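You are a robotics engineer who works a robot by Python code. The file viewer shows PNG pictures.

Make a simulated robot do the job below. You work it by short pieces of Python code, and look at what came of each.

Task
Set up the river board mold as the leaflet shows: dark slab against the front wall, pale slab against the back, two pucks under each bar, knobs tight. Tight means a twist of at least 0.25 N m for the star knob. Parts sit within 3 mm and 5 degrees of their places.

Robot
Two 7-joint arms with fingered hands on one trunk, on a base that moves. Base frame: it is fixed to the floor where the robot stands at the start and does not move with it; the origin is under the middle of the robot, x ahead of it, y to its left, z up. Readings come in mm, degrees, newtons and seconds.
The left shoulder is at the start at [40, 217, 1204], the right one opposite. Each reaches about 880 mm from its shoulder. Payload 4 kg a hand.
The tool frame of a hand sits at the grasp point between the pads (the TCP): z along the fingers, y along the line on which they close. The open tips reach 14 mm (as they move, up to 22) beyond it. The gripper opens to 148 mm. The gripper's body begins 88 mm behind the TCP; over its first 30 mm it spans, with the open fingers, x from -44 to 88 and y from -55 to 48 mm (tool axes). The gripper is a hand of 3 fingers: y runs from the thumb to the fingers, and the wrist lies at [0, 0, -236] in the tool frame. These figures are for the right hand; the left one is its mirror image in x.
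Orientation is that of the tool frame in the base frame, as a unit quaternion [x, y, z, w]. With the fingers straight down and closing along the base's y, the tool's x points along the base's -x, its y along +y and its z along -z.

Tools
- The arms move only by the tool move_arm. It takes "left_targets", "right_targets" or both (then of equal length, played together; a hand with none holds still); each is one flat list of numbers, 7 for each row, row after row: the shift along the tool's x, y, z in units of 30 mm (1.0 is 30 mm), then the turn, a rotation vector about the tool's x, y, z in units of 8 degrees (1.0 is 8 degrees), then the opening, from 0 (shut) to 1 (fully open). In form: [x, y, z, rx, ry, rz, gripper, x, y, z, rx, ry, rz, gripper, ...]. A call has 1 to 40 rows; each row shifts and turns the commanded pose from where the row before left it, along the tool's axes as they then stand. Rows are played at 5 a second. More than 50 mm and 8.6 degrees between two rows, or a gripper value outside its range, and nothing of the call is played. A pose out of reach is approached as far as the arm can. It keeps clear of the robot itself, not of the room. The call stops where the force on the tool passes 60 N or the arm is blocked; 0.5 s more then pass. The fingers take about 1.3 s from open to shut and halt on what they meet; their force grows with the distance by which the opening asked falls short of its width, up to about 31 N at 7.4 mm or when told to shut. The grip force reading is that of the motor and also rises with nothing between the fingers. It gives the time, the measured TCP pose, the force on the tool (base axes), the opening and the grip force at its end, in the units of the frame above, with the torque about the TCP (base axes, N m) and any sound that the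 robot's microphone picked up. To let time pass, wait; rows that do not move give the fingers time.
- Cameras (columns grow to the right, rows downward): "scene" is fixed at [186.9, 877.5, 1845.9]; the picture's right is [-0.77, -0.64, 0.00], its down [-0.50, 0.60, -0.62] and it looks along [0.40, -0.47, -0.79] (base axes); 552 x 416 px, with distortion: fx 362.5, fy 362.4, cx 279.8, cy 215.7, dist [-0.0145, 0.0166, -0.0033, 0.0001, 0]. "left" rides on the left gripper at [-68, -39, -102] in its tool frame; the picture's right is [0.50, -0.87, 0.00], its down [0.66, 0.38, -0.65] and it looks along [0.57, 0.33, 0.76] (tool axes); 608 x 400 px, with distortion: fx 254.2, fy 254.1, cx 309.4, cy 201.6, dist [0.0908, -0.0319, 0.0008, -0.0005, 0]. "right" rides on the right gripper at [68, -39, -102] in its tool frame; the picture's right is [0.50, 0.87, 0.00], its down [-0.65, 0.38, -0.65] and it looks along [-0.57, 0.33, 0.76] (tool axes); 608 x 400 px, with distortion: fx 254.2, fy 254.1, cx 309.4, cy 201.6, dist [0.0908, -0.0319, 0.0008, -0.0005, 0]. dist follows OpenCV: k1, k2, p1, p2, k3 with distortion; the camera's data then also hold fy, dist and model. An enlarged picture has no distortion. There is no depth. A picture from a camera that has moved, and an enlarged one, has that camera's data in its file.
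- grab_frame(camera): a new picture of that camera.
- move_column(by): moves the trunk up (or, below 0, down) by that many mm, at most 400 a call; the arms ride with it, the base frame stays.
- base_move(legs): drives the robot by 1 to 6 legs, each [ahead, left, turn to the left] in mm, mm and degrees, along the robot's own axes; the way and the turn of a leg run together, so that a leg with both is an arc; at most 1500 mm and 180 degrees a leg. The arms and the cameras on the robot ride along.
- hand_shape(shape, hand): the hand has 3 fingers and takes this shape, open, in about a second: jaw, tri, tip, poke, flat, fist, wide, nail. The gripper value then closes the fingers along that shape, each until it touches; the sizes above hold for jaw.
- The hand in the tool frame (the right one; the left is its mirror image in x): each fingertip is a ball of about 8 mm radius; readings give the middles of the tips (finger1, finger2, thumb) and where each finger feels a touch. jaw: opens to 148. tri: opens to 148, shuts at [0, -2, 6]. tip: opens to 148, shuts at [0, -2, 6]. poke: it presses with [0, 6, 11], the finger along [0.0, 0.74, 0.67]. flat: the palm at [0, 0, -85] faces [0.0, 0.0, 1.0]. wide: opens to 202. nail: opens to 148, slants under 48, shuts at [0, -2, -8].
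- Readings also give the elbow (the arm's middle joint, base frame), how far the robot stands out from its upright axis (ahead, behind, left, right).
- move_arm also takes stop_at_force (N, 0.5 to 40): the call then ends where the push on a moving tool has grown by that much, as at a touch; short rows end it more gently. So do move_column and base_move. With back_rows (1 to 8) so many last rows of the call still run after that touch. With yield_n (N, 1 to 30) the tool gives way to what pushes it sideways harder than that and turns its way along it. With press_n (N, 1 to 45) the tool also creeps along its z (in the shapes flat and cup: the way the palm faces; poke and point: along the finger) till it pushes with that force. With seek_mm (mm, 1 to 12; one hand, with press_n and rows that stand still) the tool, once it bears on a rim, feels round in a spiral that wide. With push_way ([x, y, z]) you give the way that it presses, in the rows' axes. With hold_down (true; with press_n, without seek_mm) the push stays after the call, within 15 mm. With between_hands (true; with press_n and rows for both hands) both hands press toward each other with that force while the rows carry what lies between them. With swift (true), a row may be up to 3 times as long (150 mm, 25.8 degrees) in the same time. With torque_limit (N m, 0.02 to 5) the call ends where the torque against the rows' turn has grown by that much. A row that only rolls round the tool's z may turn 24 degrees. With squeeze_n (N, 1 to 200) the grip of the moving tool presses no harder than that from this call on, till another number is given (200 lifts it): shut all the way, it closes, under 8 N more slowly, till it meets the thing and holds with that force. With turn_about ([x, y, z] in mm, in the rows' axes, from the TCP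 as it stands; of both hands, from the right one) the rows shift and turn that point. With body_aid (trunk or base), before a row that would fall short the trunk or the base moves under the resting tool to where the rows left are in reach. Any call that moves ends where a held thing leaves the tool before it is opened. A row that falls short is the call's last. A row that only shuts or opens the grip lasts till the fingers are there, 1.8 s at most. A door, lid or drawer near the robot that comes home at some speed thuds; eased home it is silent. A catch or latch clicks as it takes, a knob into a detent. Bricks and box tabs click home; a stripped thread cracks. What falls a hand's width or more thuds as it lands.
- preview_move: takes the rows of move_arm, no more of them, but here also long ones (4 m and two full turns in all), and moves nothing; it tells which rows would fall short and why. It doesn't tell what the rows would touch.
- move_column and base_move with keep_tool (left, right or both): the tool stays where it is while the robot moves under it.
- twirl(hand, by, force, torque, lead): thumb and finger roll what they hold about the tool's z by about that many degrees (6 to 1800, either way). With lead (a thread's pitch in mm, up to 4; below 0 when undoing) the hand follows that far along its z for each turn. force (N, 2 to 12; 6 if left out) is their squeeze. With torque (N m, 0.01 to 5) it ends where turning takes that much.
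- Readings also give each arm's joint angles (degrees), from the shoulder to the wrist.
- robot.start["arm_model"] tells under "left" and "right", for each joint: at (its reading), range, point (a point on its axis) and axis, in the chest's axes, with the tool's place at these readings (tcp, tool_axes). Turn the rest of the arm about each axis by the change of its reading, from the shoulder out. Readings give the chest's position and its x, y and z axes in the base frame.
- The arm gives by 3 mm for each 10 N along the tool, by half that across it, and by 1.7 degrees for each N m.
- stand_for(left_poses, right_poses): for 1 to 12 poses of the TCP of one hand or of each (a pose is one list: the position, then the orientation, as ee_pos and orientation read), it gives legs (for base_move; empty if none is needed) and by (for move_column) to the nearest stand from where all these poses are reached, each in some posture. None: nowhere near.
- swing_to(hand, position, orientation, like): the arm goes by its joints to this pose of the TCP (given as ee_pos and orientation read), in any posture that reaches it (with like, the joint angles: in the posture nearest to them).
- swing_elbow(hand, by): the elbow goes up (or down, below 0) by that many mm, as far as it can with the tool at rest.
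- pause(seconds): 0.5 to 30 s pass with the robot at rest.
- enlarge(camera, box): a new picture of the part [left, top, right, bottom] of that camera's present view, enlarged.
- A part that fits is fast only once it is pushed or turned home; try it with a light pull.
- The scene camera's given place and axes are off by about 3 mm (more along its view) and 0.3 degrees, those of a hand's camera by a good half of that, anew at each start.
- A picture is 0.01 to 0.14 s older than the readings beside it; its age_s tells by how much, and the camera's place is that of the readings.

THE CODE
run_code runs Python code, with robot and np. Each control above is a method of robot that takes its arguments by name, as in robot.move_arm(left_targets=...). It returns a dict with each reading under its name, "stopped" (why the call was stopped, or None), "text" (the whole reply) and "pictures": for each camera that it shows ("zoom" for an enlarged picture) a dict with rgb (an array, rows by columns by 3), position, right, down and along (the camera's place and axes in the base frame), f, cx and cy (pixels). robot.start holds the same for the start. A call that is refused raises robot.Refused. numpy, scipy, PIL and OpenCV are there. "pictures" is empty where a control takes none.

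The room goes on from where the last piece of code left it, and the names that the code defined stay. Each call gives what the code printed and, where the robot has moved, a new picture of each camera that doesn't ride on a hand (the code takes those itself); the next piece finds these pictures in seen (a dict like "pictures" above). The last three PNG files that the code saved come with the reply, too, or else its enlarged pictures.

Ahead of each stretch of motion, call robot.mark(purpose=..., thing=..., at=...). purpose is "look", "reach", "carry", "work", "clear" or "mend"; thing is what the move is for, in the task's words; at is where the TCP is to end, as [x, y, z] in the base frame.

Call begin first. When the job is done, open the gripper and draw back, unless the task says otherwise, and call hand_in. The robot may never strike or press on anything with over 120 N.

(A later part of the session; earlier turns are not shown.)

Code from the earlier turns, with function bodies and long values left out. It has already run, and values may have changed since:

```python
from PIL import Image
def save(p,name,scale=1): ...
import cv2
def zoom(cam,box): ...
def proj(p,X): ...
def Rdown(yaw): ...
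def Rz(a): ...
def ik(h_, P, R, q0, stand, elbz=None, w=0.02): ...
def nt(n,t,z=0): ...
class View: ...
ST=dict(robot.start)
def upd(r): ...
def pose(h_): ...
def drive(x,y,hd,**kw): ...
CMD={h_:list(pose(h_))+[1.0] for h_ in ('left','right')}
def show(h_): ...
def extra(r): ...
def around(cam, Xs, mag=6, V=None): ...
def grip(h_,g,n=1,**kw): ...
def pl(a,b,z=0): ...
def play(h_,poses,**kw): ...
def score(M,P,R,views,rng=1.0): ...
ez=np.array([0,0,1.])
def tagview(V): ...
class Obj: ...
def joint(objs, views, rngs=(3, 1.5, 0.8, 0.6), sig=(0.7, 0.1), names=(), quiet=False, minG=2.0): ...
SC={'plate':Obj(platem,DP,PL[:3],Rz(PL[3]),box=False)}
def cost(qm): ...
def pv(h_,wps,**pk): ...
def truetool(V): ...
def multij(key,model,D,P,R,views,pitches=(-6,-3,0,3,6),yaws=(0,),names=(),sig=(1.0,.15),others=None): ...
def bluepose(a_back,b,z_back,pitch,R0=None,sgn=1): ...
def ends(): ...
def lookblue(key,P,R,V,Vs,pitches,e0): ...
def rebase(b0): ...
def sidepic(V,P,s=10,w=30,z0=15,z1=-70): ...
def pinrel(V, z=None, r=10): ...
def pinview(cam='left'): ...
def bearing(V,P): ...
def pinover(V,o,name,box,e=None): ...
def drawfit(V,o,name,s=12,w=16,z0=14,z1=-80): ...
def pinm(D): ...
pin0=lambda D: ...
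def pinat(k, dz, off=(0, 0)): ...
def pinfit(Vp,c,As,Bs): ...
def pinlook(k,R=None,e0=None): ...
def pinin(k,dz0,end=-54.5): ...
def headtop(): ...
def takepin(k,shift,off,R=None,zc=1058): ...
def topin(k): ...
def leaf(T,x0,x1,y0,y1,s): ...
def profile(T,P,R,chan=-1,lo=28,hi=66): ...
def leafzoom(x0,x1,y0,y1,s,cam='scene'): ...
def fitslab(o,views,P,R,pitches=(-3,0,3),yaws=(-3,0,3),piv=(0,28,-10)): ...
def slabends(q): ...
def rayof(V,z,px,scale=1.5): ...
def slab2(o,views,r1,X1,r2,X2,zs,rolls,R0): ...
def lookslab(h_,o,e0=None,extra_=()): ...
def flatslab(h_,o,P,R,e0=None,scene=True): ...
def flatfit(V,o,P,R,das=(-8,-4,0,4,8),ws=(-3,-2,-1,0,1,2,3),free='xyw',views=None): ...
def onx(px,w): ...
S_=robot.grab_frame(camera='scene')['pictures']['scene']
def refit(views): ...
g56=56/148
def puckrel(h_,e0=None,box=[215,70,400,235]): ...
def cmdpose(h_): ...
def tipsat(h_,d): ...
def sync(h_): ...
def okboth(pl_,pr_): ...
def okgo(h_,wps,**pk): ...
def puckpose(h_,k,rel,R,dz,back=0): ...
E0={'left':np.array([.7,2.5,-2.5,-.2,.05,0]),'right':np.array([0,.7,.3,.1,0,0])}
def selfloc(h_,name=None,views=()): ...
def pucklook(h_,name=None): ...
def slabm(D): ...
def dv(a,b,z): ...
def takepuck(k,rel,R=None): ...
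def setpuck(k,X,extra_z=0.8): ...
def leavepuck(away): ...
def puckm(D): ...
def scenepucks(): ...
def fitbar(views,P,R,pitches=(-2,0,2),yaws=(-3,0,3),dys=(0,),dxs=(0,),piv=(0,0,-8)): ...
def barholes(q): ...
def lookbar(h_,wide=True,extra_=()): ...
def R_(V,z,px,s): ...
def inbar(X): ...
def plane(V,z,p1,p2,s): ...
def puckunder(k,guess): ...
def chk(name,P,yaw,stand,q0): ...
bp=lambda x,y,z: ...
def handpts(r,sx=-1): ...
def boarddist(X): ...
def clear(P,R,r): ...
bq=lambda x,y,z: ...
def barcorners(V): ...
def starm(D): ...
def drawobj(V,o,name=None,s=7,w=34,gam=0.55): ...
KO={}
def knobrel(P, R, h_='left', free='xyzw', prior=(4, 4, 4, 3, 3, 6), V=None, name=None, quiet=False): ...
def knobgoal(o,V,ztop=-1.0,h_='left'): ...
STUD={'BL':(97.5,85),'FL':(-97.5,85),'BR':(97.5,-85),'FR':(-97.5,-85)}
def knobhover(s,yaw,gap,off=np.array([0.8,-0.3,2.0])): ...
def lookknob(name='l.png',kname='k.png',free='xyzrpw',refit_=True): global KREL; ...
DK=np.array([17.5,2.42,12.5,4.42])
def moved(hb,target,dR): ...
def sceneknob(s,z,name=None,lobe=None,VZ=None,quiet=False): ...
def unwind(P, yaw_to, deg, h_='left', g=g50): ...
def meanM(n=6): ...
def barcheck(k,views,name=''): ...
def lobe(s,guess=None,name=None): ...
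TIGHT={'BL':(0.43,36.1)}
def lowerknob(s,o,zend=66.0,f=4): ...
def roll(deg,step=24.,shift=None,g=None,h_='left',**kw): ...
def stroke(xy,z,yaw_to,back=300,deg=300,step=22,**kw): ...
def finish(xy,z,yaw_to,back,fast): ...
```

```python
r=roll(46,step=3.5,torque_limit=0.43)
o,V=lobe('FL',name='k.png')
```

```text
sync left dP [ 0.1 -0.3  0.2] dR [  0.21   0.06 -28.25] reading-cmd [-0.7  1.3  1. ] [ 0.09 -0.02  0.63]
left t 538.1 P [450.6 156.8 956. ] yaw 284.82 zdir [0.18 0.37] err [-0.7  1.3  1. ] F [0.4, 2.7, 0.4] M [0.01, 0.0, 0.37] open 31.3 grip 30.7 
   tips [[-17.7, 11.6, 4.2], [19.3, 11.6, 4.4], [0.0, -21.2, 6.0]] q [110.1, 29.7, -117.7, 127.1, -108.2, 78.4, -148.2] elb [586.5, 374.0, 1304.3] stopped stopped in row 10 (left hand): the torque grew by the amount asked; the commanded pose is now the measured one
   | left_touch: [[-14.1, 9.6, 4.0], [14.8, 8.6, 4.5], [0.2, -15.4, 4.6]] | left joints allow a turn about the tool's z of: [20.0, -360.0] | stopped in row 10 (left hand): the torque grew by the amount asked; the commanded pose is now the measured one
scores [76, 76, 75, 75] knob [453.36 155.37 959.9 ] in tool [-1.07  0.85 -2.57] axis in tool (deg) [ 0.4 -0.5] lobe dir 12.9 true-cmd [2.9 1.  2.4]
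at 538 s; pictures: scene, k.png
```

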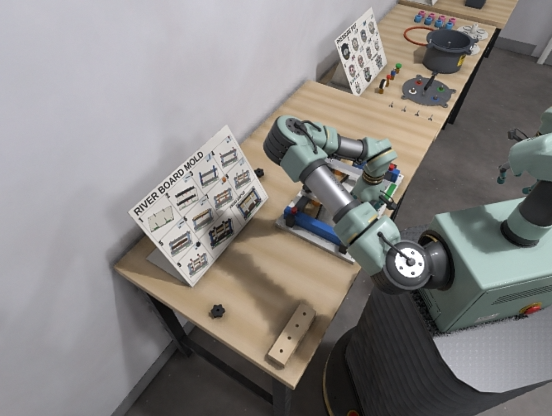

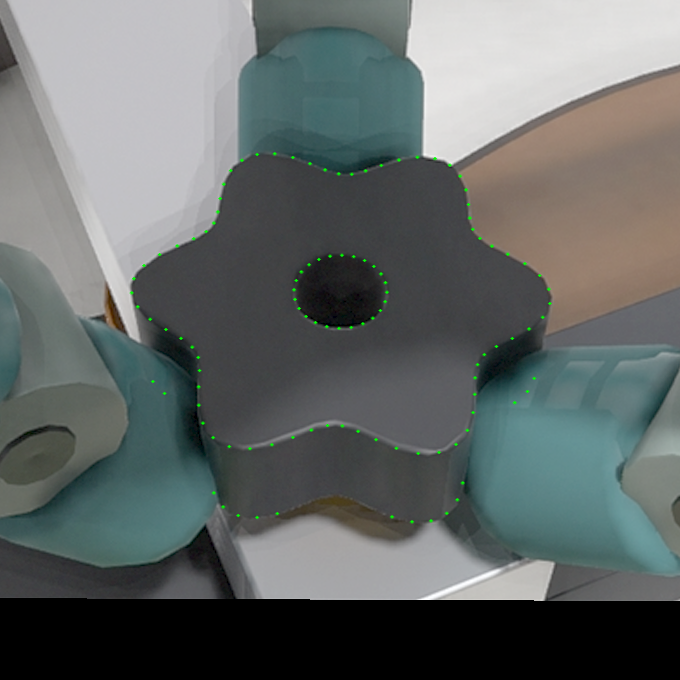

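```python
TIGHT['FL']=(0.40,12.9)
P0,R0,_=CMD['left']
G=KO['k3'].P+[-1.6,0.0,-3.8]
wps=[(P0+[0,0,42],Rdown(-66),None),(np.array([530,270,1000.]),Rdown(-25),None),(np.array([595,470,990.]),Rdown(28),None),(G+[0,0,62],Rdown(76),None),(G,None,None)]
print(pv('left',wps,w=8.3),clear(G,Rdown(76),36),clear(G+[0,0,62],Rdown(76),36),clear(np.array([595,470,990.]),Rdown(28),36))
robot.mark(purpose='clear',thing='second star knob',at=(P0+[0,0,42]).tolist())
grip('left',g56,1)
robot.mark(purpose='reach',thing='third star knob',at=G.tolist())
okgo('left',wps,blend=24,v1=4,w=8.3)
o,V=knobrel(KO['k3'].P,KO['k3'].R,name='k.png')
```

```text
(23, 'every row is in reach') [np.float64(70.8), np.float64(117.2), np.float64(99.6), np.float64(151.5)] [np.float64(100.7), np.float64(149.3), np.float64(131.9), np.float64(183.6)] [np.float64(151.4), np.float64(195.4), np.float64(234.6), np.float64(229.8)]
left t 539.9 P [450.5 156.5 955.6] yaw 284.14 zdir [0.2  0.26] err [-0.8  1.   0.6] F [-0.7, -0.6, 1.0] M [-0.06, -0.04, -0.04] open 55.4 grip 0.0 
   tips [[-31.2, 17.3, 6.4], [31.0, 17.6, 6.3], [0.0, -35.1, 6.4]] q [110.1, 29.8, -117.7, 127.1, -108.2, 78.3, -148.8] elb [586.5, 374.0, 1304.3] stopped None
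   | left_mean force: [0.36, 0.51, 0.31] | left_touch: [-, [33.1, 16.8, 15.4], -] | right_mean force: [0.19, -0.04, -0.2] | left joints allow a turn about the tool's z of: [20.0, -360.0]
left t 546.1 P [592.  664.5 877.1] yaw 75.86 zdir [0.03 0.23] err [-0.6 -0.1 -0.4] F [-0.2, -0.1, 0.2] M [-0.01, -0.01, 0.02] open 55.4 grip 0.1 
   tips [[-31.2, 17.3, 6.4], [31.0, 17.6, 6.3], [-0.1, -35.7, 5.9]] q [118.8, 119.2, -119.3, 109.0, -140.2, 111.0, -109.9] elb [336.3, 776.1, 1116.3] stopped None
   | left joints allow a turn about the tool's z of: [70.0, -300.0]
scores [98, 97, 97, 97] knob [591.9  664.08 880.5 ] in tool [-2.5  -0.41 -1.54] axis in tool (deg) [0.2 0.2] lobe dir 45.9 true-cmd [-3.   0.5  1.4]
at 546 s; pictures: scene, k.png
```

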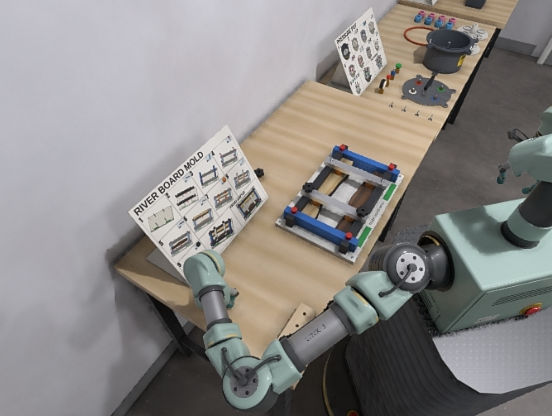

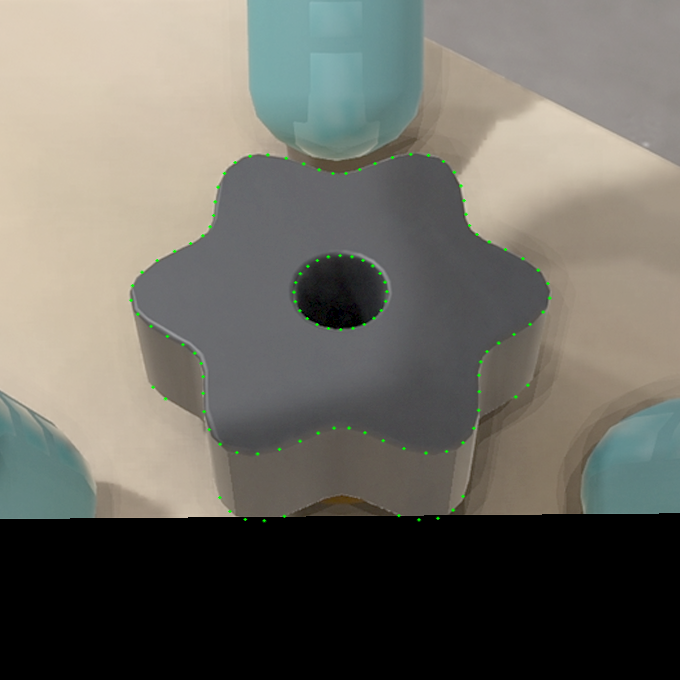

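```python
G=CMD['left'][0]+[1.2,0,1.0]
r=play('left',[[G,CMD['left'][1],48/148],[G,CMD['left'][1],0.0],[G,CMD['left'][1],0.0]],squeeze_n=15)
assert ST['left_grip_force']>9 and 26<ST['left_opening']<34
o,V=knobrel(o.P,o.R,free='xyzrpw'); pt,Rt=truetool(V); KREL=(Rt.T@(o.P-pt),Rt.T@o.R)
assert np.abs(KREL[0]).max()<3.5
for s in('BL','FL'): SC['k'+s]=None; del SC['k'+s]
P0=CMD['left'][0]; H,RH=knobhover('FR',268,5,off=np.array([1.5,-0.5,2.0])); print(H)
wps=[(P0+[0,0,45],Rdown(85),None),(np.array([590,450,1000.]),Rdown(140),None),(np.array([545,200,1005.]),Rdown(205),None),(H+[6,18,20],Rdown(264),None),(H,RH,None)]
robot.mark(purpose='carry',thing='third star knob',at=H.tolist())
okgo('left',wps,blend=40,v1=4,w=8.3)
o,V=lookknob()
```

```text
left t 548.0 P [592.7 664.5 879.7] yaw 75.86 zdir [0.03 0.23] err [-1.1 -0.1  1.2] F [0.6, 0.3, -1.1] M [0.01, 0.0, 0.03] open 32.1 grip 15.3 
   tips [[-19.3, 10.4, 4.8], [18.5, 11.4, 4.8], [0.3, -22.6, 4.5]] q [118.7, 119.0, -119.0, 108.9, -140.1, 111.1, -109.9] elb [338.1, 778.5, 1114.4] stopped None
   | left_mean force: [0.01, 0.12, 0.02] | left_touch: [[-15.3, 7.5, 5.1], [13.8, 8.4, 5.7], [0.2, -16.7, 5.0]] | right_mean force: [0.28, -0.14, 0.16] | left joints allow a turn about the tool's z of: [70.0, -300.0]
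scores [66, 66, 65, 65] knob [592.13 663.69 881.25] in tool [-1.81 -0.51 -0.59] axis in tool (deg) [-0.6 -0.7] lobe dir 45.5 true-cmd [-3.3 -0.   2.1]
[475.95875239 -12.44543194 977.82938043]
left t 554.7 P [477.9 -11.8 979.1] yaw 267.82 zdir [-0.11  0.23] err [1.9 0.6 1.3] F [0.5, -0.1, -0.7] M [0.02, -0.02, 0.01] open 31.9 grip 15.2 
   tips [[-19.3, 10.4, 4.8], [18.5, 11.4, 4.8], [0.3, -22.6, 4.5]] q [95.7, 12.3, -95.5, 89.3, -116.8, 103.6, 168.7] elb [558.6, 256.2, 1233.4] stopped None
   | left_touch: [[-15.2, 9.0, 5.1], [13.9, 7.8, 4.9], [-0.2, -17.3, 4.9]] | left joints allow a turn about the tool's z of: [340.0, -30.0]
  view err [[1.91, 3.16, -2.43, -0.18, -0.11, 0.06]] [('l', 'plate', 30, 30), ('l', 'back', 47, 33), ('l', 'front', 27, 21), ('l', 'blueR', 53, 42), ('l', 'dark', 27, 26), ('l', 'pale', 33, 32), ('l', 'bar1', 29, 26)]
scores [78, 78, 78, 78] knob [476.97 -10.99 980.89] in tool [-1.53 -0.42 -0.56] axis in tool (deg) [ 0.3 -0.3] lobe dir 57.8 true-cmd [2.5 1.  2.5]
  knob top [-96.02 -83.81 103.28] [-130.14   -0.4    -0.15] hub bottom [-96.16 -83.89  81.78] axis tilt a,b [0.37 0.21]
at 555 s; pictures: scene, l.png, k.png
```

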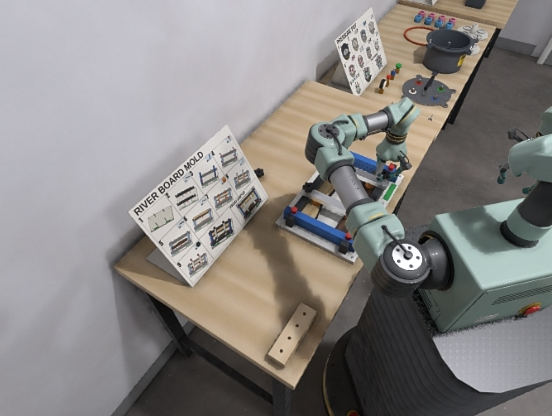

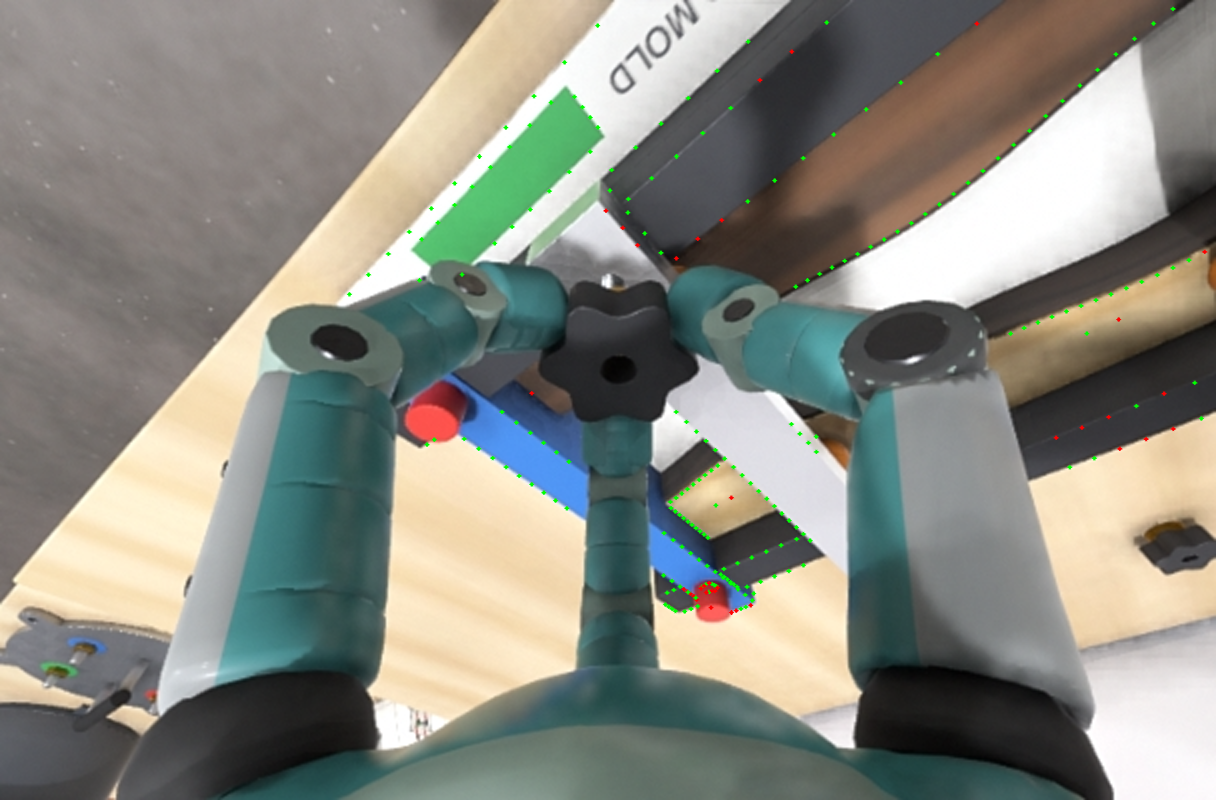

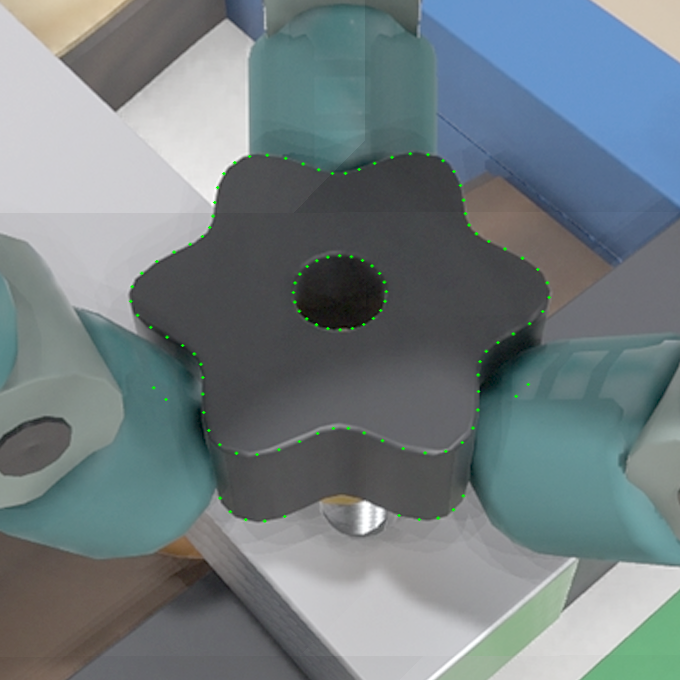

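```python
STUD['FR']=(-97.45,-85.15)
r=lowerknob('FR',o,f=4)
STUD['FR']=(-97.5,-85)
o,V=lookknob(name=None)
```

```text
[-1.11 -1.43 -3.28] [ -1.11  -1.43 -15.78]
left t 556.8 P [476.3 -13.5 963.4] yaw 267.82 zdir [-0.11  0.23] err [1.4 0.4 1.3] F [2.1, -0.9, -1.7] M [0.01, -0.04, -0.02] open 31.6 grip 14.9 
   tips [[-18.8, 11.8, 4.8], [18.3, 10.6, 5.0], [0.3, -22.6, 4.5]] q [94.1, 12.1, -96.0, 89.3, -117.9, 102.5, 169.6] elb [557.4, 255.0, 1224.9] stopped None
   | left_touch: [[-15.0, 8.8, 4.7], [14.3, 7.7, 4.8], [-0.6, -17.1, 5.1]] | left joints allow a turn about the tool's z of: [340.0, -30.0]
  view err [[1.72, 2.71, -2.13, -0.3, -0.08, 0.04]] [('l', 'plate', 27, 27), ('l', 'back', 44, 38), ('l', 'front', 31, 25), ('l', 'blueR', 62, 52), ('l', 'dark', 25, 23), ('l', 'pale', 32, 32), ('l', 'bar1', 24, 21)]
scores [77, 77, 77, 77] knob [476.3  -12.66 965.37] in tool [-1.32  0.04 -0.59] axis in tool (deg) [0.3 0.2] lobe dir 58.1 true-cmd [2.8 1.2 2.7]
  knob top [-96.91 -85.37  87.75] [-129.88    0.1    -0.39] hub bottom [-97.   -85.25  66.25] axis tilt a,b [ 0.23 -0.33]
at 557 s; pictures: scene, k.png
```

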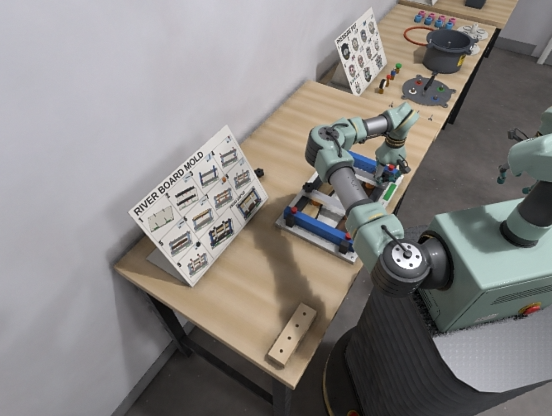

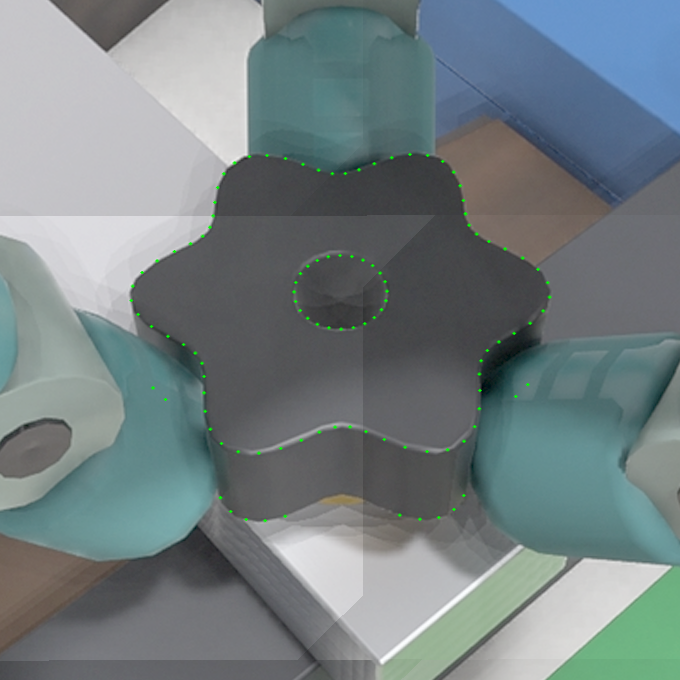

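```python
robot.mark(purpose='work',thing='third star knob',at=CMD['left'][0].tolist())
r=roll(328,step=22,shift=[0.6,-0.1,0],press_n=3,torque_limit=0.15)
o,V=lookknob(name=None)
```

```text
sync left dP [ 0.5  0.5 -1.1] dR [-0.01  0.   32.01] reading-cmd [0.4 0.3 1.6] [-0.21 -0.06  0.01]
left t 561.1 P [475.8 -13.  962.5] yaw 300.02 zdir [ 0.06 -0.22] err [0.4 0.3 1.6] F [3.2, 0.8, -0.3] M [0.0, -0.07, 0.06] open 32.2 grip 15.0 
   tips [[-19.5, 11.3, 5.3], [18.3, 10.6, 5.0], [0.3, -22.6, 4.5]] q [106.6, 8.8, -115.0, 89.7, -95.7, 80.9, -152.1] elb [538.3, 246.3, 1293.7] stopped None
   | left_touch: [[-15.3, 9.0, 4.6], [13.9, 8.9, 4.9], [0.1, -17.5, 4.9]] | left joints allow a turn about the tool's z of: [20.0, -330.0]
  view err [[1.11, 2.8, -1.56, -0.22, 0.01, -0.19]] [('l', 'plate', 49, 45), ('l', 'back', 57, 44), ('l', 'front', 58, 46), ('l', 'blueL', 26, 20), ('l', 'blueR', 98, 82), ('l', 'dark', 11, 9), ('l', 'pale', 42, 41), ('l', 'bar1', 41, 32), ('l', 'bar2', 35, 24)]
scores [71, 71, 71, 71] knob [476.54 -12.25 964.01] in tool [-1.22  0.08 -0.5 ] axis in tool (deg) [0.2 0.4] lobe dir 30.3 true-cmd [2.2 1.8 2.6]
  knob top [-96.62 -85.    86.39] [-97.71   0.    -0.28] hub bottom [-96.72 -84.98  64.89] axis tilt a,b [ 0.28 -0.04]
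at 561 s; pictures: scene, k.png
```

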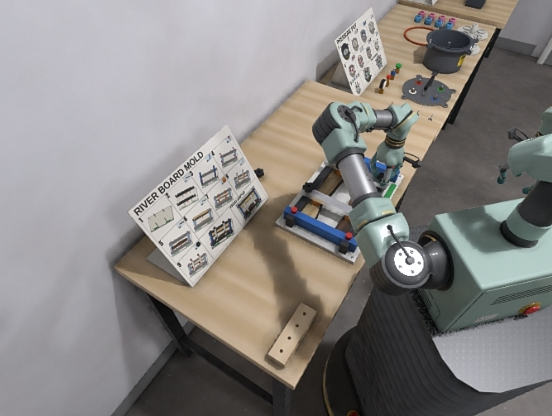

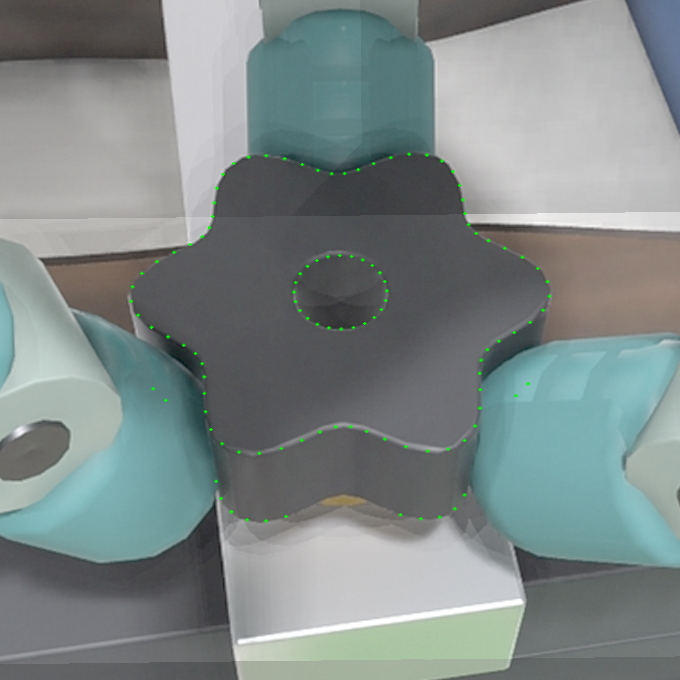

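```python
for i in range(3):
    r=stroke([475.9,-13.2],962.2-1.1*i,258,back=318,deg=318,step=23)
    if r['stopped']: break
o,V=lobe('FR'); KREL=(KREL[0],truetool(V)[1].T@o.R)
o,V=lookknob(name=None,free='xyzw')
```

```text
left t 564.7 P [475.  -11.9 962.3] yaw 258.18 zdir [-0.2   0.25] err [-0.9  1.3  0.1] F [1.6, 0.3, -0.3] M [-0.01, 0.0, 0.02] open 50.3 grip 0.1 
   tips [[-29.2, 17.0, 4.5], [28.9, 17.6, 5.5], [0.2, -32.8, 6.0]] q [95.3, 12.2, -97.8, 89.5, -115.6, 100.3, 160.8] elb [557.3, 257.1, 1230.5] stopped None
   | left joints allow a turn about the tool's z of: [330.0, -40.0]
left t 566.1 P [475.2 -11.6 962.1] yaw 257.94 zdir [-0.22  0.14] err [-0.7  1.6 -0.1] F [1.2, 1.1, 0.3] M [0.04, 0.04, -0.04] open 29.9 grip 10.1 
   tips [[-21.4, 11.6, 6.5], [20.7, 13.5, 6.2], [0.6, -21.3, 6.1]] q [95.3, 12.2, -97.9, 89.5, -115.6, 100.3, 160.6] elb [557.3, 257.1, 1230.5] stopped None
   | left_mean force: [0.3, -0.07, 0.22] | left_touch: [[-15.3, 10.1, 5.7], [17.2, 8.8, 5.7], [-1.8, -15.9, 5.6]] | right_mean force: [0.13, -0.14, -0.26] | left joints allow a turn about the tool's z of: [330.0, -40.0]
sync left dP [-0.6  0.6 -1.9] dR [ 0.  0. 42.] reading-cmd [0.8 1.  0.5] [0.   0.   0.13]
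left t 570.2 P [476.1 -11.6 960.8] yaw 300.13 zdir [0. 0.] err [0.8 1.  0.5] F [-0.7, 0.9, 0.7] M [0.02, 0.0, 0.07] open 30.1 grip 11.1 
   tips [[-20.2, 10.7, 5.3], [20.1, 12.2, 5.6], [0.6, -21.3, 6.1]] q [106.6, 8.9, -115.3, 89.8, -95.5, 80.6, -152.0] elb [537.4, 249.2, 1293.4] stopped None
   | left_touch: [[-15.6, 8.7, 5.3], [15.4, 7.8, 5.2], [-1.4, -16.4, 5.2]] | left joints allow a turn about the tool's z of: [20.0, -330.0]
left t 574.0 P [476.8 -11.2 961.1] yaw 258.18 zdir [-0.2   0.25] err [0.9 2.  0. ] F [0.4, -0.3, 0.2] M [-0.02, -0.03, 0.01] open 50.0 grip 0.1 
   tips [[-28.9, 16.7, 6.3], [27.8, 17.3, 5.5], [0.4, -32.6, 6.1]] q [95.6, 12.1, -98.5, 89.2, -114.9, 99.5, 161.0] elb [556.5, 255.5, 1236.6] stopped None
   | left joints allow a turn about the tool's z of: [330.0, -40.0]
left t 575.1 P [476.9 -11.1 960.7] yaw 258.07 zdir [-0.1   0.13] err [ 1.   2.1 -0.4] F [-0.1, 0.9, 0.0] M [0.01, 0.0, -0.07] open 33.7 grip 10.6 
   tips [[-22.2, 12.9, 5.4], [21.8, 12.0, 5.2], [0.3, -22.9, 6.1]] q [95.6, 12.1, -98.6, 89.3, -114.9, 99.5, 160.9] elb [556.5, 255.5, 1236.6] stopped None
   | left_mean force: [0.17, 0.45, 0.18] | left_touch: [[-15.6, 11.3, 5.2], [17.1, 9.3, 6.1], [-2.1, -17.9, 6.3]] | right_mean force: [0.1, -0.29, -0.13] | left joints allow a turn about the tool's z of: [330.0, -40.0]
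sync left dP [ 0.5  0.6 -1.9] dR [ 0.  0. 42.] reading-cmd [-0.3  0.5  0.6] [0.27 0.31 0.01]
left t 579.1 P [476.1 -12.1 959.8] yaw 300.02 zdir [-0.31  0.27] err [-0.3  0.5  0.6] F [-0.5, 0.2, 1.6] M [0.0, 0.04, 0.04] open 32.1 grip 10.3 
   tips [[-21.4, 11.7, 5.7], [20.8, 12.3, 5.2], [0.1, -21.6, 4.8]] q [106.5, 8.8, -115.5, 89.4, -95.0, 80.7, -152.6] elb [540.9, 245.6, 1293.3] stopped None
   | left_touch: [[-15.6, 9.6, 5.2], [16.3, 7.3, 5.0], [-1.1, -16.4, 5.7]] | left joints allow a turn about the tool's z of: [20.0, -330.0]
left t 582.7 P [475.3 -13.  960.2] yaw 257.83 zdir [-0.13 -0.1 ] err [-0.6  0.2  0.2] F [-0.2, 0.4, 0.4] M [-0.02, -0.04, 0.02] open 52.4 grip 0.0 
   tips [[-29.3, 16.9, 5.1], [29.2, 16.5, 5.9], [-0.2, -32.5, 4.3]] q [95.6, 11.9, -98.8, 89.2, -114.7, 98.9, 161.1] elb [557.0, 254.7, 1233.9] stopped None
   | left joints allow a turn about the tool's z of: [330.0, -40.0]
left t 584.1 P [476.3 -12.9 957.6] yaw 257.71 zdir [-0.11  0.01] err [ 0.4  0.3 -2.4] F [0.6, -0.7, 0.1] M [-0.02, -0.03, -0.03] open 34.1 grip 10.6 
   tips [[-21.0, 12.0, 4.8], [20.5, 11.4, 6.0], [0.0, -24.5, 4.6]] q [95.6, 12.0, -98.9, 89.3, -114.7, 98.8, 161.0] elb [556.9, 255.5, 1231.6] stopped None
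   | left_mean force: [0.04, -0.09, 0.12] | left_touch: [[-16.0, 11.1, 5.1], [17.4, 8.2, 6.4], [-2.3, -18.9, 4.5]] | right_mean force: [0.21, 0.1, -0.14] | left joints allow a turn about the tool's z of: [330.0, -40.0]
sync left dP [-0.1 -0.8 -2. ] dR [ 0.   -0.   42.01] reading-cmd [ 0.7  0.6 -0.4] [ 0.25 -0.05  0.01]
left t 588.1 P [476.5 -13.4 957.6] yaw 300.02 zdir [0.05 0.25] err [ 0.7  0.6 -0.4] F [0.3, 2.3, 0.1] M [0.04, 0.06, 0.05] open 32.6 grip 14.8 
   tips [[-20.2, 11.1, 4.8], [19.1, 10.2, 5.5], [0.7, -23.5, 4.6]] q [106.5, 8.3, -115.8, 89.1, -95.1, 80.5, -152.3] elb [538.8, 243.0, 1293.4] stopped None
   | left_touch: [[-14.8, 9.9, 4.9], [14.9, 7.9, 4.6], [-1.0, -18.4, 5.2]] | left joints allow a turn about the tool's z of: [20.0, -330.0]
scores [75, 75, 75, 75] knob [477.   -11.72 960.63] in tool [-1.59  0.13 -1.57] axis in tool (deg) [ 0.3 -0.2] lobe dir 17.0 true-cmd [2.5 3.2 1.1]
  view err [[0.5, 2.85, -2.66, -0.15, 0.11, -0.2]] [('l', 'plate', 49, 45), ('l', 'back', 57, 46), ('l', 'front', 57, 45), ('l', 'blueL', 28, 22), ('l', 'blueR', 100, 85), ('l', 'dark', 16, 11), ('l', 'pale', 41, 40), ('l', 'bar1', 40, 32), ('l', 'bar2', 37, 24)]
scores [75, 75, 75, 75] knob [476.49 -12.3  960.9 ] in tool [-1.52  0.15 -1.48] axis in tool (deg) [ 0.3 -0.2] lobe dir 17.2 true-cmd [1.9 2.6 1.5]
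  knob top [-96.67 -85.04  83.28] [ 9.24  0.04 -0.06] hub bottom [-96.68 -85.07  61.78] axis tilt a,b [0.03 0.07]
at 588 s; pictures: scene, k.png
```

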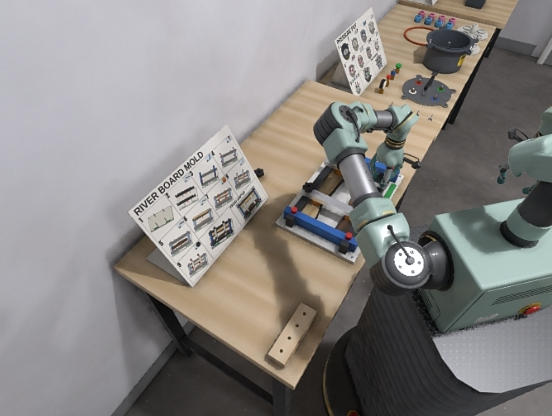

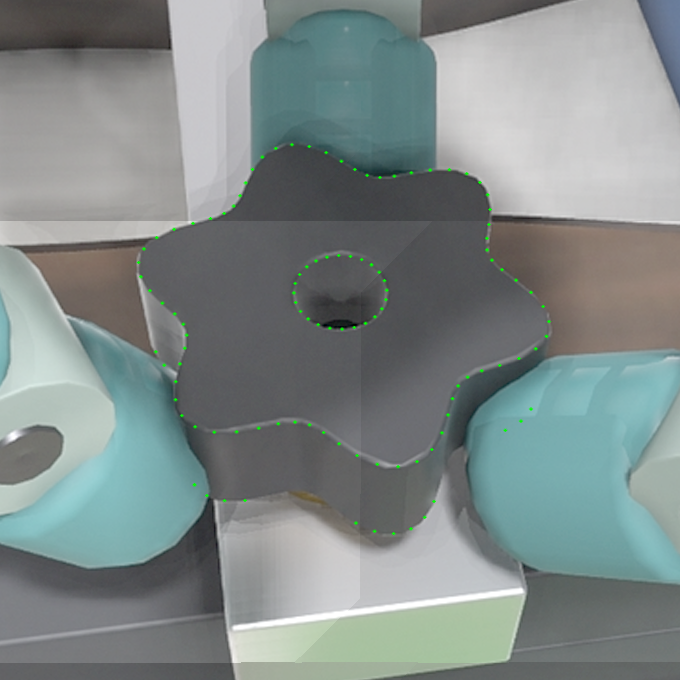

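```python
def finish(xy,z,yaw_to,back,fast):
    r=unwind([xy[0],xy[1],z],yaw_to,back)
    if r['stopped']: raise RuntimeError('unwind stopped')
    r=grip('left',0.0,1,squeeze_n=200)
    if not(ST['left_grip_force']>15 and 26<ST['left_opening']<40): raise RuntimeError('odd grip')
    return roll(fast,step=14,torque_limit=0.13)
r=finish([475.9,-13.2],958.4,287,347,322)
o,V=lobe('FR',name='k.png')
```

```text
left t 593.0 P [476.1 -13.2 957.9] yaw 287.02 zdir [-0.15  0.21] err [ 0.2  0.  -0.5] F [-0.3, -0.1, -0.8] M [-0.01, -0.02, -0.01] open 50.2 grip 0.0 
   tips [[-28.0, 16.1, 5.5], [28.0, 17.2, 5.7], [-0.9, -33.4, 5.8]] q [79.2, 11.1, -74.8, 89.3, -147.1, 128.6, 173.5] elb [550.0, 255.0, 1139.6] stopped None
   | left joints allow a turn about the tool's z of: [360.0, -10.0]
left t 594.4 P [476.3 -13.2 958.6] yaw 286.8 zdir [-0.13  0.1 ] err [0.4 0.  0.2] F [-0.7, 0.2, 0.2] M [0.03, 0.02, 0.06] open 28.2 grip 21.8 
   tips [[-19.2, 10.5, 4.9], [19.5, 11.2, 6.0], [0.5, -21.3, 6.1]] q [79.2, 11.1, -75.0, 89.3, -147.0, 128.5, 173.4] elb [550.0, 255.0, 1139.6] stopped None
   | left_mean force: [-0.12, 0.22, 0.07] | left_touch: [[-14.4, 9.9, 4.7], [15.7, 9.1, 6.3], [0.1, -16.0, 6.4]] | right_mean force: [-0.01, -0.01, 0.03] | left joints allow a turn about the tool's z of: [360.0, -10.0]
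sync left dP [-1.6  0.4 -1.8] dR [ 0.32  0.24 67.74] reading-cmd [ 0.2 -1.   0.4] [ 0.06  0.12 -0.33]
left t 599.4 P [474.5 -13.8 957. ] yaw 354.41 zdir [-0.48  0.19] err [ 0.2 -1.   0.4] F [-1.6, -1.4, -1.0] M [-0.01, -0.01, 0.03] open 28.6 grip 31.4 
   tips [[-20.4, 9.4, 4.5], [17.1, 13.3, 5.3], [-0.2, -19.3, 5.1]] q [101.1, 10.6, -107.7, 89.4, -104.4, 88.9, -99.2] elb [550.8, 247.8, 1263.2] stopped stopped in row 23 (left hand): the torque grew by the amount asked; the commanded pose is now the measured one
   | left_touch: [[-16.3, 8.8, 5.0], [12.7, 9.9, 5.3], [0.1, -15.4, 4.9]] | left joints allow a turn about the tool's z of: [70.0, -300.0] | stopped in row 23 (left hand): the torque grew by the amount asked; the commanded pose is now the measured one
scores [48, 46, 46, 42] knob [477.97  -8.43 956.16] in tool [1.2  3.05 2.96] axis in tool (deg) [ 0.2 -0.4] lobe dir 55.0 true-cmd [0.6 3.5 2.5]
at 599 s; pictures: scene, k.png
```

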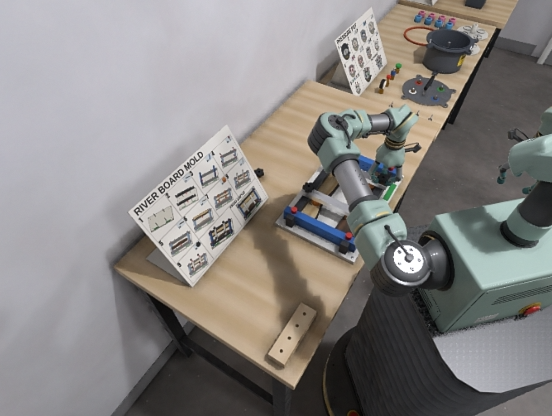

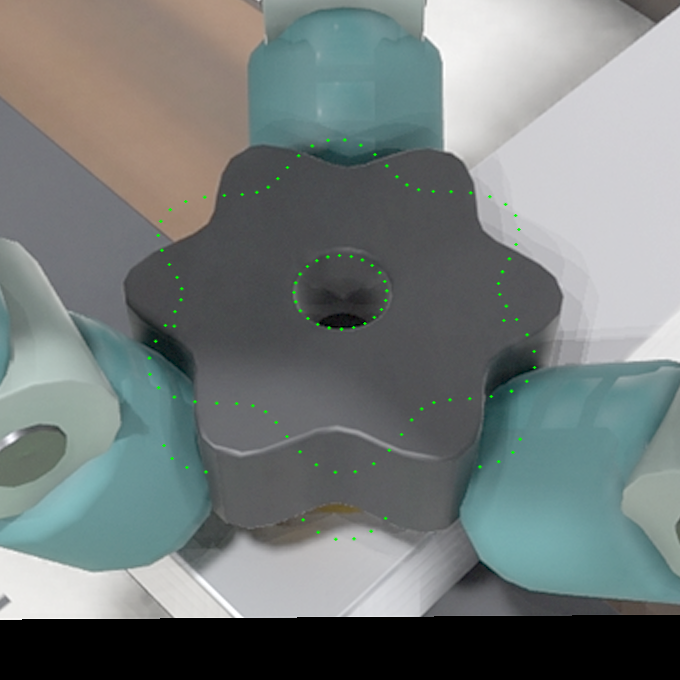

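```python
def lobe(s,name=None):
    X=pl(*STUD[s],83.2); V=tagview(around('left',[X,X-[0,0,12]],3)); V.err=E0['left'].copy(); V.occ=[]; V.fixed=True
    pt,Rt=truetool(V); X2=pt+Rt@np.array([-1.2,.3,-1.5]); best=[]
    for a in range(0,60,10):
        o=Obj(starm,DK.copy(),X2,Rz(a),'xyzw',prior=(2,2,2,3,3,10),box=False); joint(dict(k=o),[V],rngs=(2.5,1.2,.6),quiet=True,minG=1); best.append((score(starm(DK),o.P,o.R,[V],.8),o))
    o=max(best,key=lambda x:x[0])[1]; return knobrel(o.P,o.R,free='xyzw',V=V,name=name)
o,V=lobe('FR')
r=roll(49,step=3.5,torque_limit=0.42)
o,V=lobe('FR',name='k.png')
```

```text
scores [78, 78, 77, 77] knob [476.08 -11.35 960.89] in tool [-1.86  1.41 -1.77] axis in tool (deg) [ 0.2 -0.4] lobe dir 21.9 true-cmd [0.6 3.5 2.5]
sync left dP [-0.3 -0.2 -0.7] dR [  0.05   0.05 -21.26] reading-cmd [ 1.1 -0.6  0.9] [ 0.25 -0.13  0.38]
left t 601.9 P [475.  -13.6 956.8] yaw 333.85 zdir [-0.21  0.55] err [ 1.1 -0.6  0.9] F [-1.2, -1.4, -0.8] M [-0.02, -0.03, 0.37] open 28.8 grip 30.9 
   tips [[-16.8, 12.2, 4.8], [20.0, 10.9, 4.5], [-0.2, -19.3, 5.1]] q [102.0, 10.1, -109.2, 89.2, -102.8, 87.6, -119.5] elb [546.3, 250.2, 1266.8] stopped stopped in row 7 (left hand): the torque grew by the amount asked; the commanded pose is now the measured one
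   | left_touch: [[-13.3, 11.0, 4.7], [16.4, 9.4, 5.0], [0.6, -14.8, 4.9]] | left joints allow a turn about the tool's z of: [50.0, -320.0] | stopped in row 7 (left hand): the torque grew by the amount asked; the commanded pose is now the measured one
scores [75, 75, 75, 75] knob [475.44 -11.07 960.26] in tool [-0.52  1.84 -1.84] axis in tool (deg) [ 0.4 -0.4] lobe dir 11.1 true-cmd [0.1 3.2 2.5]
at 602 s; pictures: scene, k.png
```

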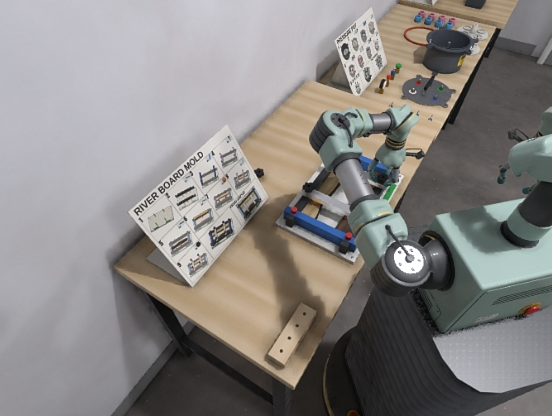

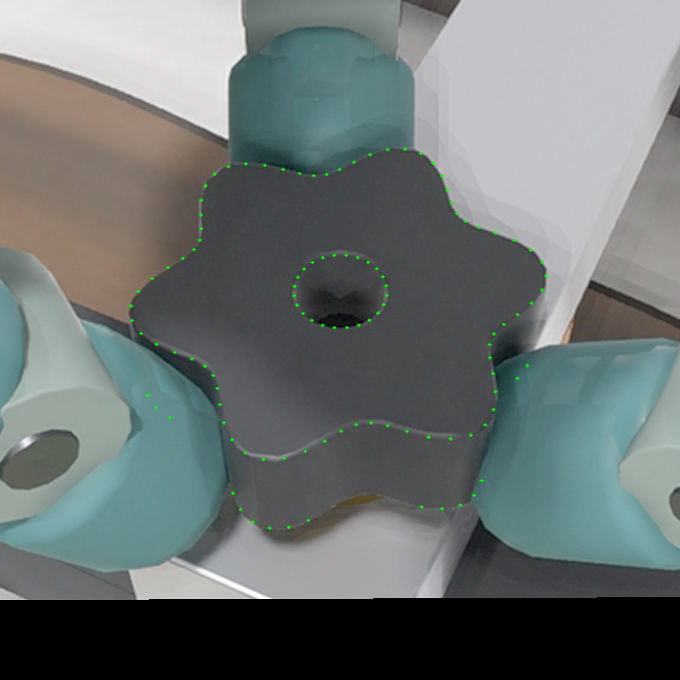

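```python
TIGHT['FR']=(0.42,11.1)
B2=nt(117,40); print(B2); stand2=[B2[0],B2[1],-36.8,1200]
c0=np.array([765,247,860.]); u_=np.array([712-765,660-247,0.]); Lc=np.linalg.norm(u_); u_/=Lc; nb=np.array([u_[1],-u_[0],0]); w_=nb*0.61+[0,0,1]; Hc=257*np.linalg.norm(w_); w_/=np.linalg.norm(w_)
print('top right',c0+w_*Hc, proj(S_,[c0,c0+w_*Hc]))
def carddist(X):
    d=np.atleast_2d(X)-c0; s=np.clip(d@u_,0,Lc); t=np.clip(d@w_,0,Hc); return np.linalg.norm(d-s[:,None]*u_-t[:,None]*w_,axis=1)
G4=KO['k4'].P+[0,0,-3]
for yaw in(51,111):
  for dz in(0,60,120):
    for ez_ in(1120,1190,1260):
        q_,e,el=ik('left',G4+[0,0,dz],Rdown(yaw),[100,50,-100,60,-110,90,-50],stand2,elbz=ez_)
        W=G4+[0,0,dz+236]; seg=el+(W-el)*np.linspace(0,1,20)[:,None]; H_=handpts(36); d=carddist(H_[:,:3]@Rdown(yaw).T+G4+[0,0,dz])-H_[:,3]
        print(yaw,dz,round(e,1),q_.round(),el.round(),'forearm axis',carddist(seg).min().round(),'hand',[round(d[H_[:,4]==j].min()) for j in range(4)])
z=zoom('scene',[215,115,295,210]); save(z,'s.png',1.5)
```

```text
[110.44039195  55.60503418   0.        ]
top right [ 920.49485209  266.95454518 1117.        ] [[268.84966165 198.21890928]
 [225.87434089 125.06064326]]
51 0 0.0 [  65.   55.  -58.   53. -144.  111. -134.] [ 620.  300. 1120.] forearm axis 92.0 hand [31, 31, 132, 22]
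51 0 0.0 [  90.   56. -112.   53. -102.   86. -123.] [ 630.  297. 1190.] forearm axis 92.0 hand [31, 31, 132, 22]
51 0 0.1 [ 102.   50. -145.   53.  -72.   72. -123.] [ 635.  270. 1231.] forearm axis 92.0 hand [31, 31, 132, 22]
51 60 0.0 [  66.   54.  -45.   56. -162.  128. -145.] [ 623.  297. 1128.] forearm axis 113.0 hand [8, 30, 131, 37]
51 60 0.0 [  87.   59.  -90.   56. -123.  105. -128.] [ 626.  311. 1190.] forearm axis 113.0 hand [8, 30, 131, 37]
51 60 0.0 [ 109.   52. -142.   56.  -81.   81. -124.] [ 628.  285. 1260.] forearm axis 113.0 hand [8, 30, 131, 37]
51 120 0.1 [  76.   55.  -53.   56. -162.  135. -148.] [ 628.  298. 1167.] forearm axis 151.0 hand [16, 40, 136, 65]
51 120 0.0 [  84.   58.  -70.   56. -145.  125. -140.] [ 627.  307. 1190.] forearm axis 152.0 hand [16, 40, 136, 65]
51 120 0.0 [ 109.   56. -122.   55. -102.  100. -128.] [ 623.  304. 1260.] forearm axis 153.0 hand [16, 40, 136, 65]
111 0 0.0 [  65.   55.  -58.   53. -144.  111.  -74.] [ 620.  300. 1120.] forearm axis 92.0 hand [48, 31, 105, 22]
111 0 0.0 [  90.   56. -112.   53. -102.   86.  -63.] [ 630.  297. 1190.] forearm axis 92.0 hand [48, 31, 105, 22]
111 0 0.1 [ 102.   50. -145.   53.  -72.   72.  -63.] [ 635.  270. 1231.] forearm axis 92.0 hand [48, 31, 105, 22]
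111 60 0.0 [  66.   54.  -45.   56. -162.  128.  -85.] [ 623.  297. 1128.] forearm axis 113.0 hand [45, 30, 91, 37]
111 60 0.0 [  87.   59.  -90.   56. -123.  105.  -68.] [ 626.  311. 1190.] forearm axis 113.0 hand [45, 30, 91, 37]
111 60 0.0 [ 109.   52. -142.   56.  -81.   81.  -64.] [ 628.  285. 1260.] forearm axis 113.0 hand [45, 30, 91, 37]
111 120 0.1 [  76.   55.  -53.   56. -162.  135.  -88.] [ 628.  298. 1167.] forearm axis 151.0 hand [32, 40, 83, 65]
111 120 0.0 [  84.   58.  -70.   55. -145.  125.  -80.] [ 627.  307. 1190.] forearm axis 152.0 hand [32, 40, 83, 65]
111 120 0.0 [ 109.   56. -122.   55. -102.  100.  -68.] [ 623.  304. 1260.] forearm axis 153.0 hand [32, 40, 83, 65]
at 602 s; pictures: s.png
```

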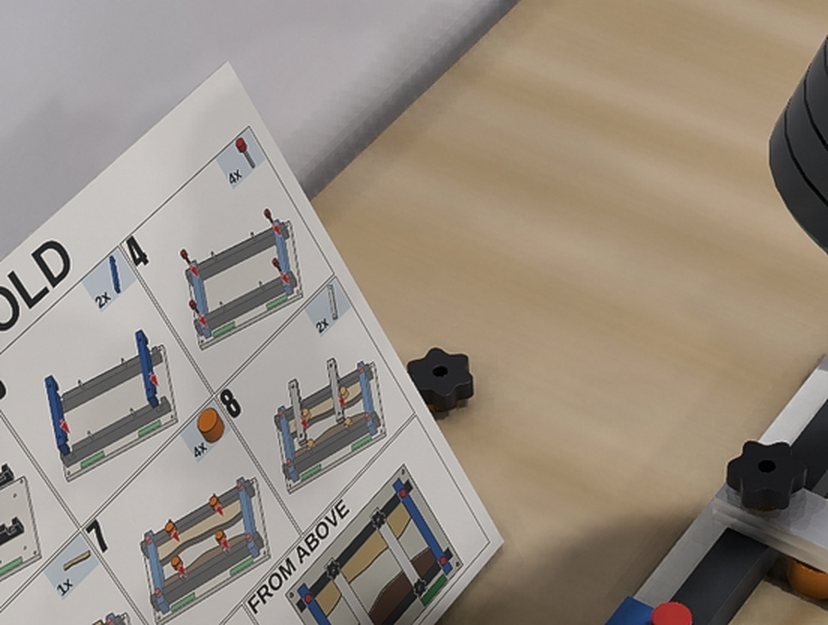

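```python
P,R=pose('left'); W=P-R[:,2]*236; el=np.array(ST['left_elbow']); f_=(W-el)*[1,1,0]; f_/=np.linalg.norm(f_); l_=np.cross(ez,f_)
c=proj(S_,W)[0]; z=zoom('scene',[c[0]-50,c[1]-38,c[0]+50,c[1]+38]); Wv=View('scene',[z]); pz=Wv.T[0]
im=cv2.resize(np.ascontiguousarray(z['rgb']).astype(np.uint8),None,fx=2,fy=2,interpolation=cv2.INTER_CUBIC)
def dot(X,col,t=None):
    u=proj(pz,X)[0]*2; cv2.circle(im,(int(u[0]),int(u[1])),3,col,-1)
    if t: cv2.putText(im,t,(int(u[0])+4,int(u[1])),0,.45,col,1)
for s in range(-100,101,20): dot(W+l_*s,(255,0,0),str(s))
for s in range(-100,101,20): dot(W+f_*s,(0,0,255),str(s))
for s in(-120,-80,-40,40,80): dot(W+ez*s,(255,255,0),str(s))
Image.fromarray(im).save('s.png')
```

```text
at 602 s; pictures: s.png
```

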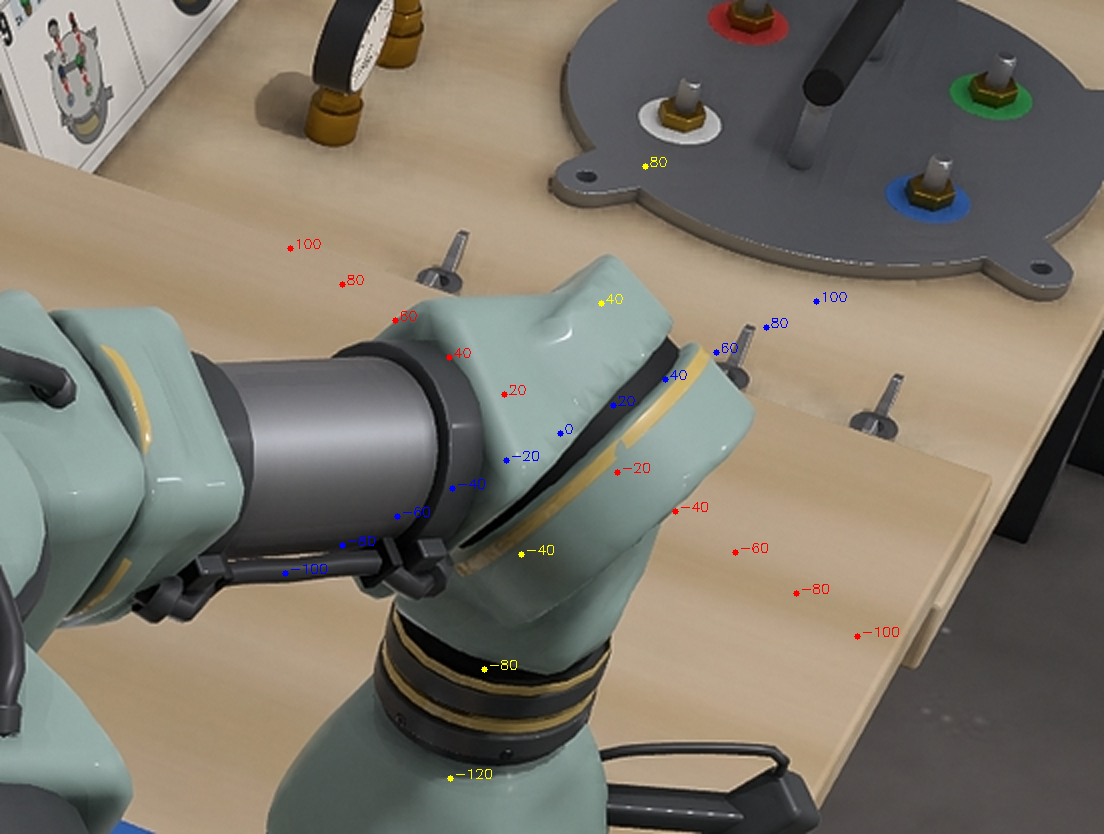

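```python
P0,R0,_=CMD['left']
robot.mark(purpose='clear',thing='third star knob',at=(P0+[0,0,45]).tolist())
grip('left',g56,1)
okgo('left',[(P0+[0,0,45],Rdown(0),None)],w=8.3,v0=12,v1=12)
robot.mark(purpose='reach',thing='fourth star knob',at=G4.tolist())
b0=list(ST['robot x, y, heading']); cl=list(CMD['left'])
r=drive(B2[0],B2[1],-36.8,keep_tool='left'); print(r['stopped'],ST['robot x, y, heading']); extra(r)
rebase(b0); CMD['left']=cl; sync('left'); sync('right'); show('left'); show('right')
```

```text
left t 603.1 P [475.3 -13.4 956.9] yaw 333.19 zdir [-0.3   0.49] err [ 1.4 -0.4  1. ] F [-0.1, 0.1, -0.2] M [0.03, 0.02, -0.01] open 56.0 grip 0.1 
   tips [[-31.2, 18.2, 5.3], [31.2, 18.0, 6.1], [0.7, -36.4, 5.4]] q [102.0, 10.0, -109.2, 89.0, -102.7, 87.7, -120.4] elb [546.3, 250.2, 1266.8] stopped None
   | left_mean force: [-0.27, -0.76, 0.58] | right_mean force: [-0.08, 0.25, -0.07] | left joints allow a turn about the tool's z of: [50.0, -320.0]
left t 604.8 P [ 472.6  -13.8 1001.5] yaw 0.16 zdir [0. 0.] err [-1.3 -0.8  0.6] F [-0.1, 0.0, 0.3] M [0.01, -0.01, -0.02] open 56.0 grip 0.0 
   tips [[-31.2, 18.2, 5.3], [31.2, 18.0, 6.1], [0.7, -36.4, 5.4]] q [105.8, 10.7, -106.2, 89.3, -101.7, 92.4, -95.8] elb [546.7, 255.8, 1290.4] stopped None
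   | left joints allow a turn about the tool's z of: [70.0, -300.0]
leg [ 165.  -165.3] 0.0
None [110.1, 62.9, -36.9]
sync left dP [-0.2  6.5 -0.6] dR [ 0.02 -0.05  0.24] reading-cmd [-0.2  0.4  0.5] [ 0.14  0.05 -0.08]
sync right dP [ 1.3 -1.5  0. ] dR [ 0.   -0.    0.23] reading-cmd [ 0.1 -1.  -1.2] [0.14 0.08 0.01]
left t 610.4 P [ 473.5   -6.2 1000.8] yaw 0.16 zdir [-0.    0.16] err [-0.2  0.4  0.5] F [0.2, 0.3, 0.0] M [-0.02, 0.0, -0.02] open 56.0 grip 0.0 
   tips [[-31.2, 18.2, 5.3], [31.2, 18.0, 6.1], [0.7, -36.4, 5.4]] q [111.5, 41.6, -107.4, 138.5, -108.5, 91.2, -76.5] elb [623.5, 223.6, 1297.7] stopped None
right t 610.4 P [ 164.  -422.  1029.3] yaw 216.51 zdir [0.15 0.31] err [ 0.1 -1.  -1.2] F [-0.7, 0.5, 0.5] M [0.01, 0.02, -0.01] open 63.3 grip 0.0 
   tips [[35.4, 20.4, 6.4], [-34.8, 20.4, 6.3], [0.4, -39.7, 6.1]] q [118.8, 76.1, -108.3, 131.6, -115.7, 113.1, -55.8] elb [-113.8, -475.6, 1247.7] stopped None
at 610 s; pictures: scene
```

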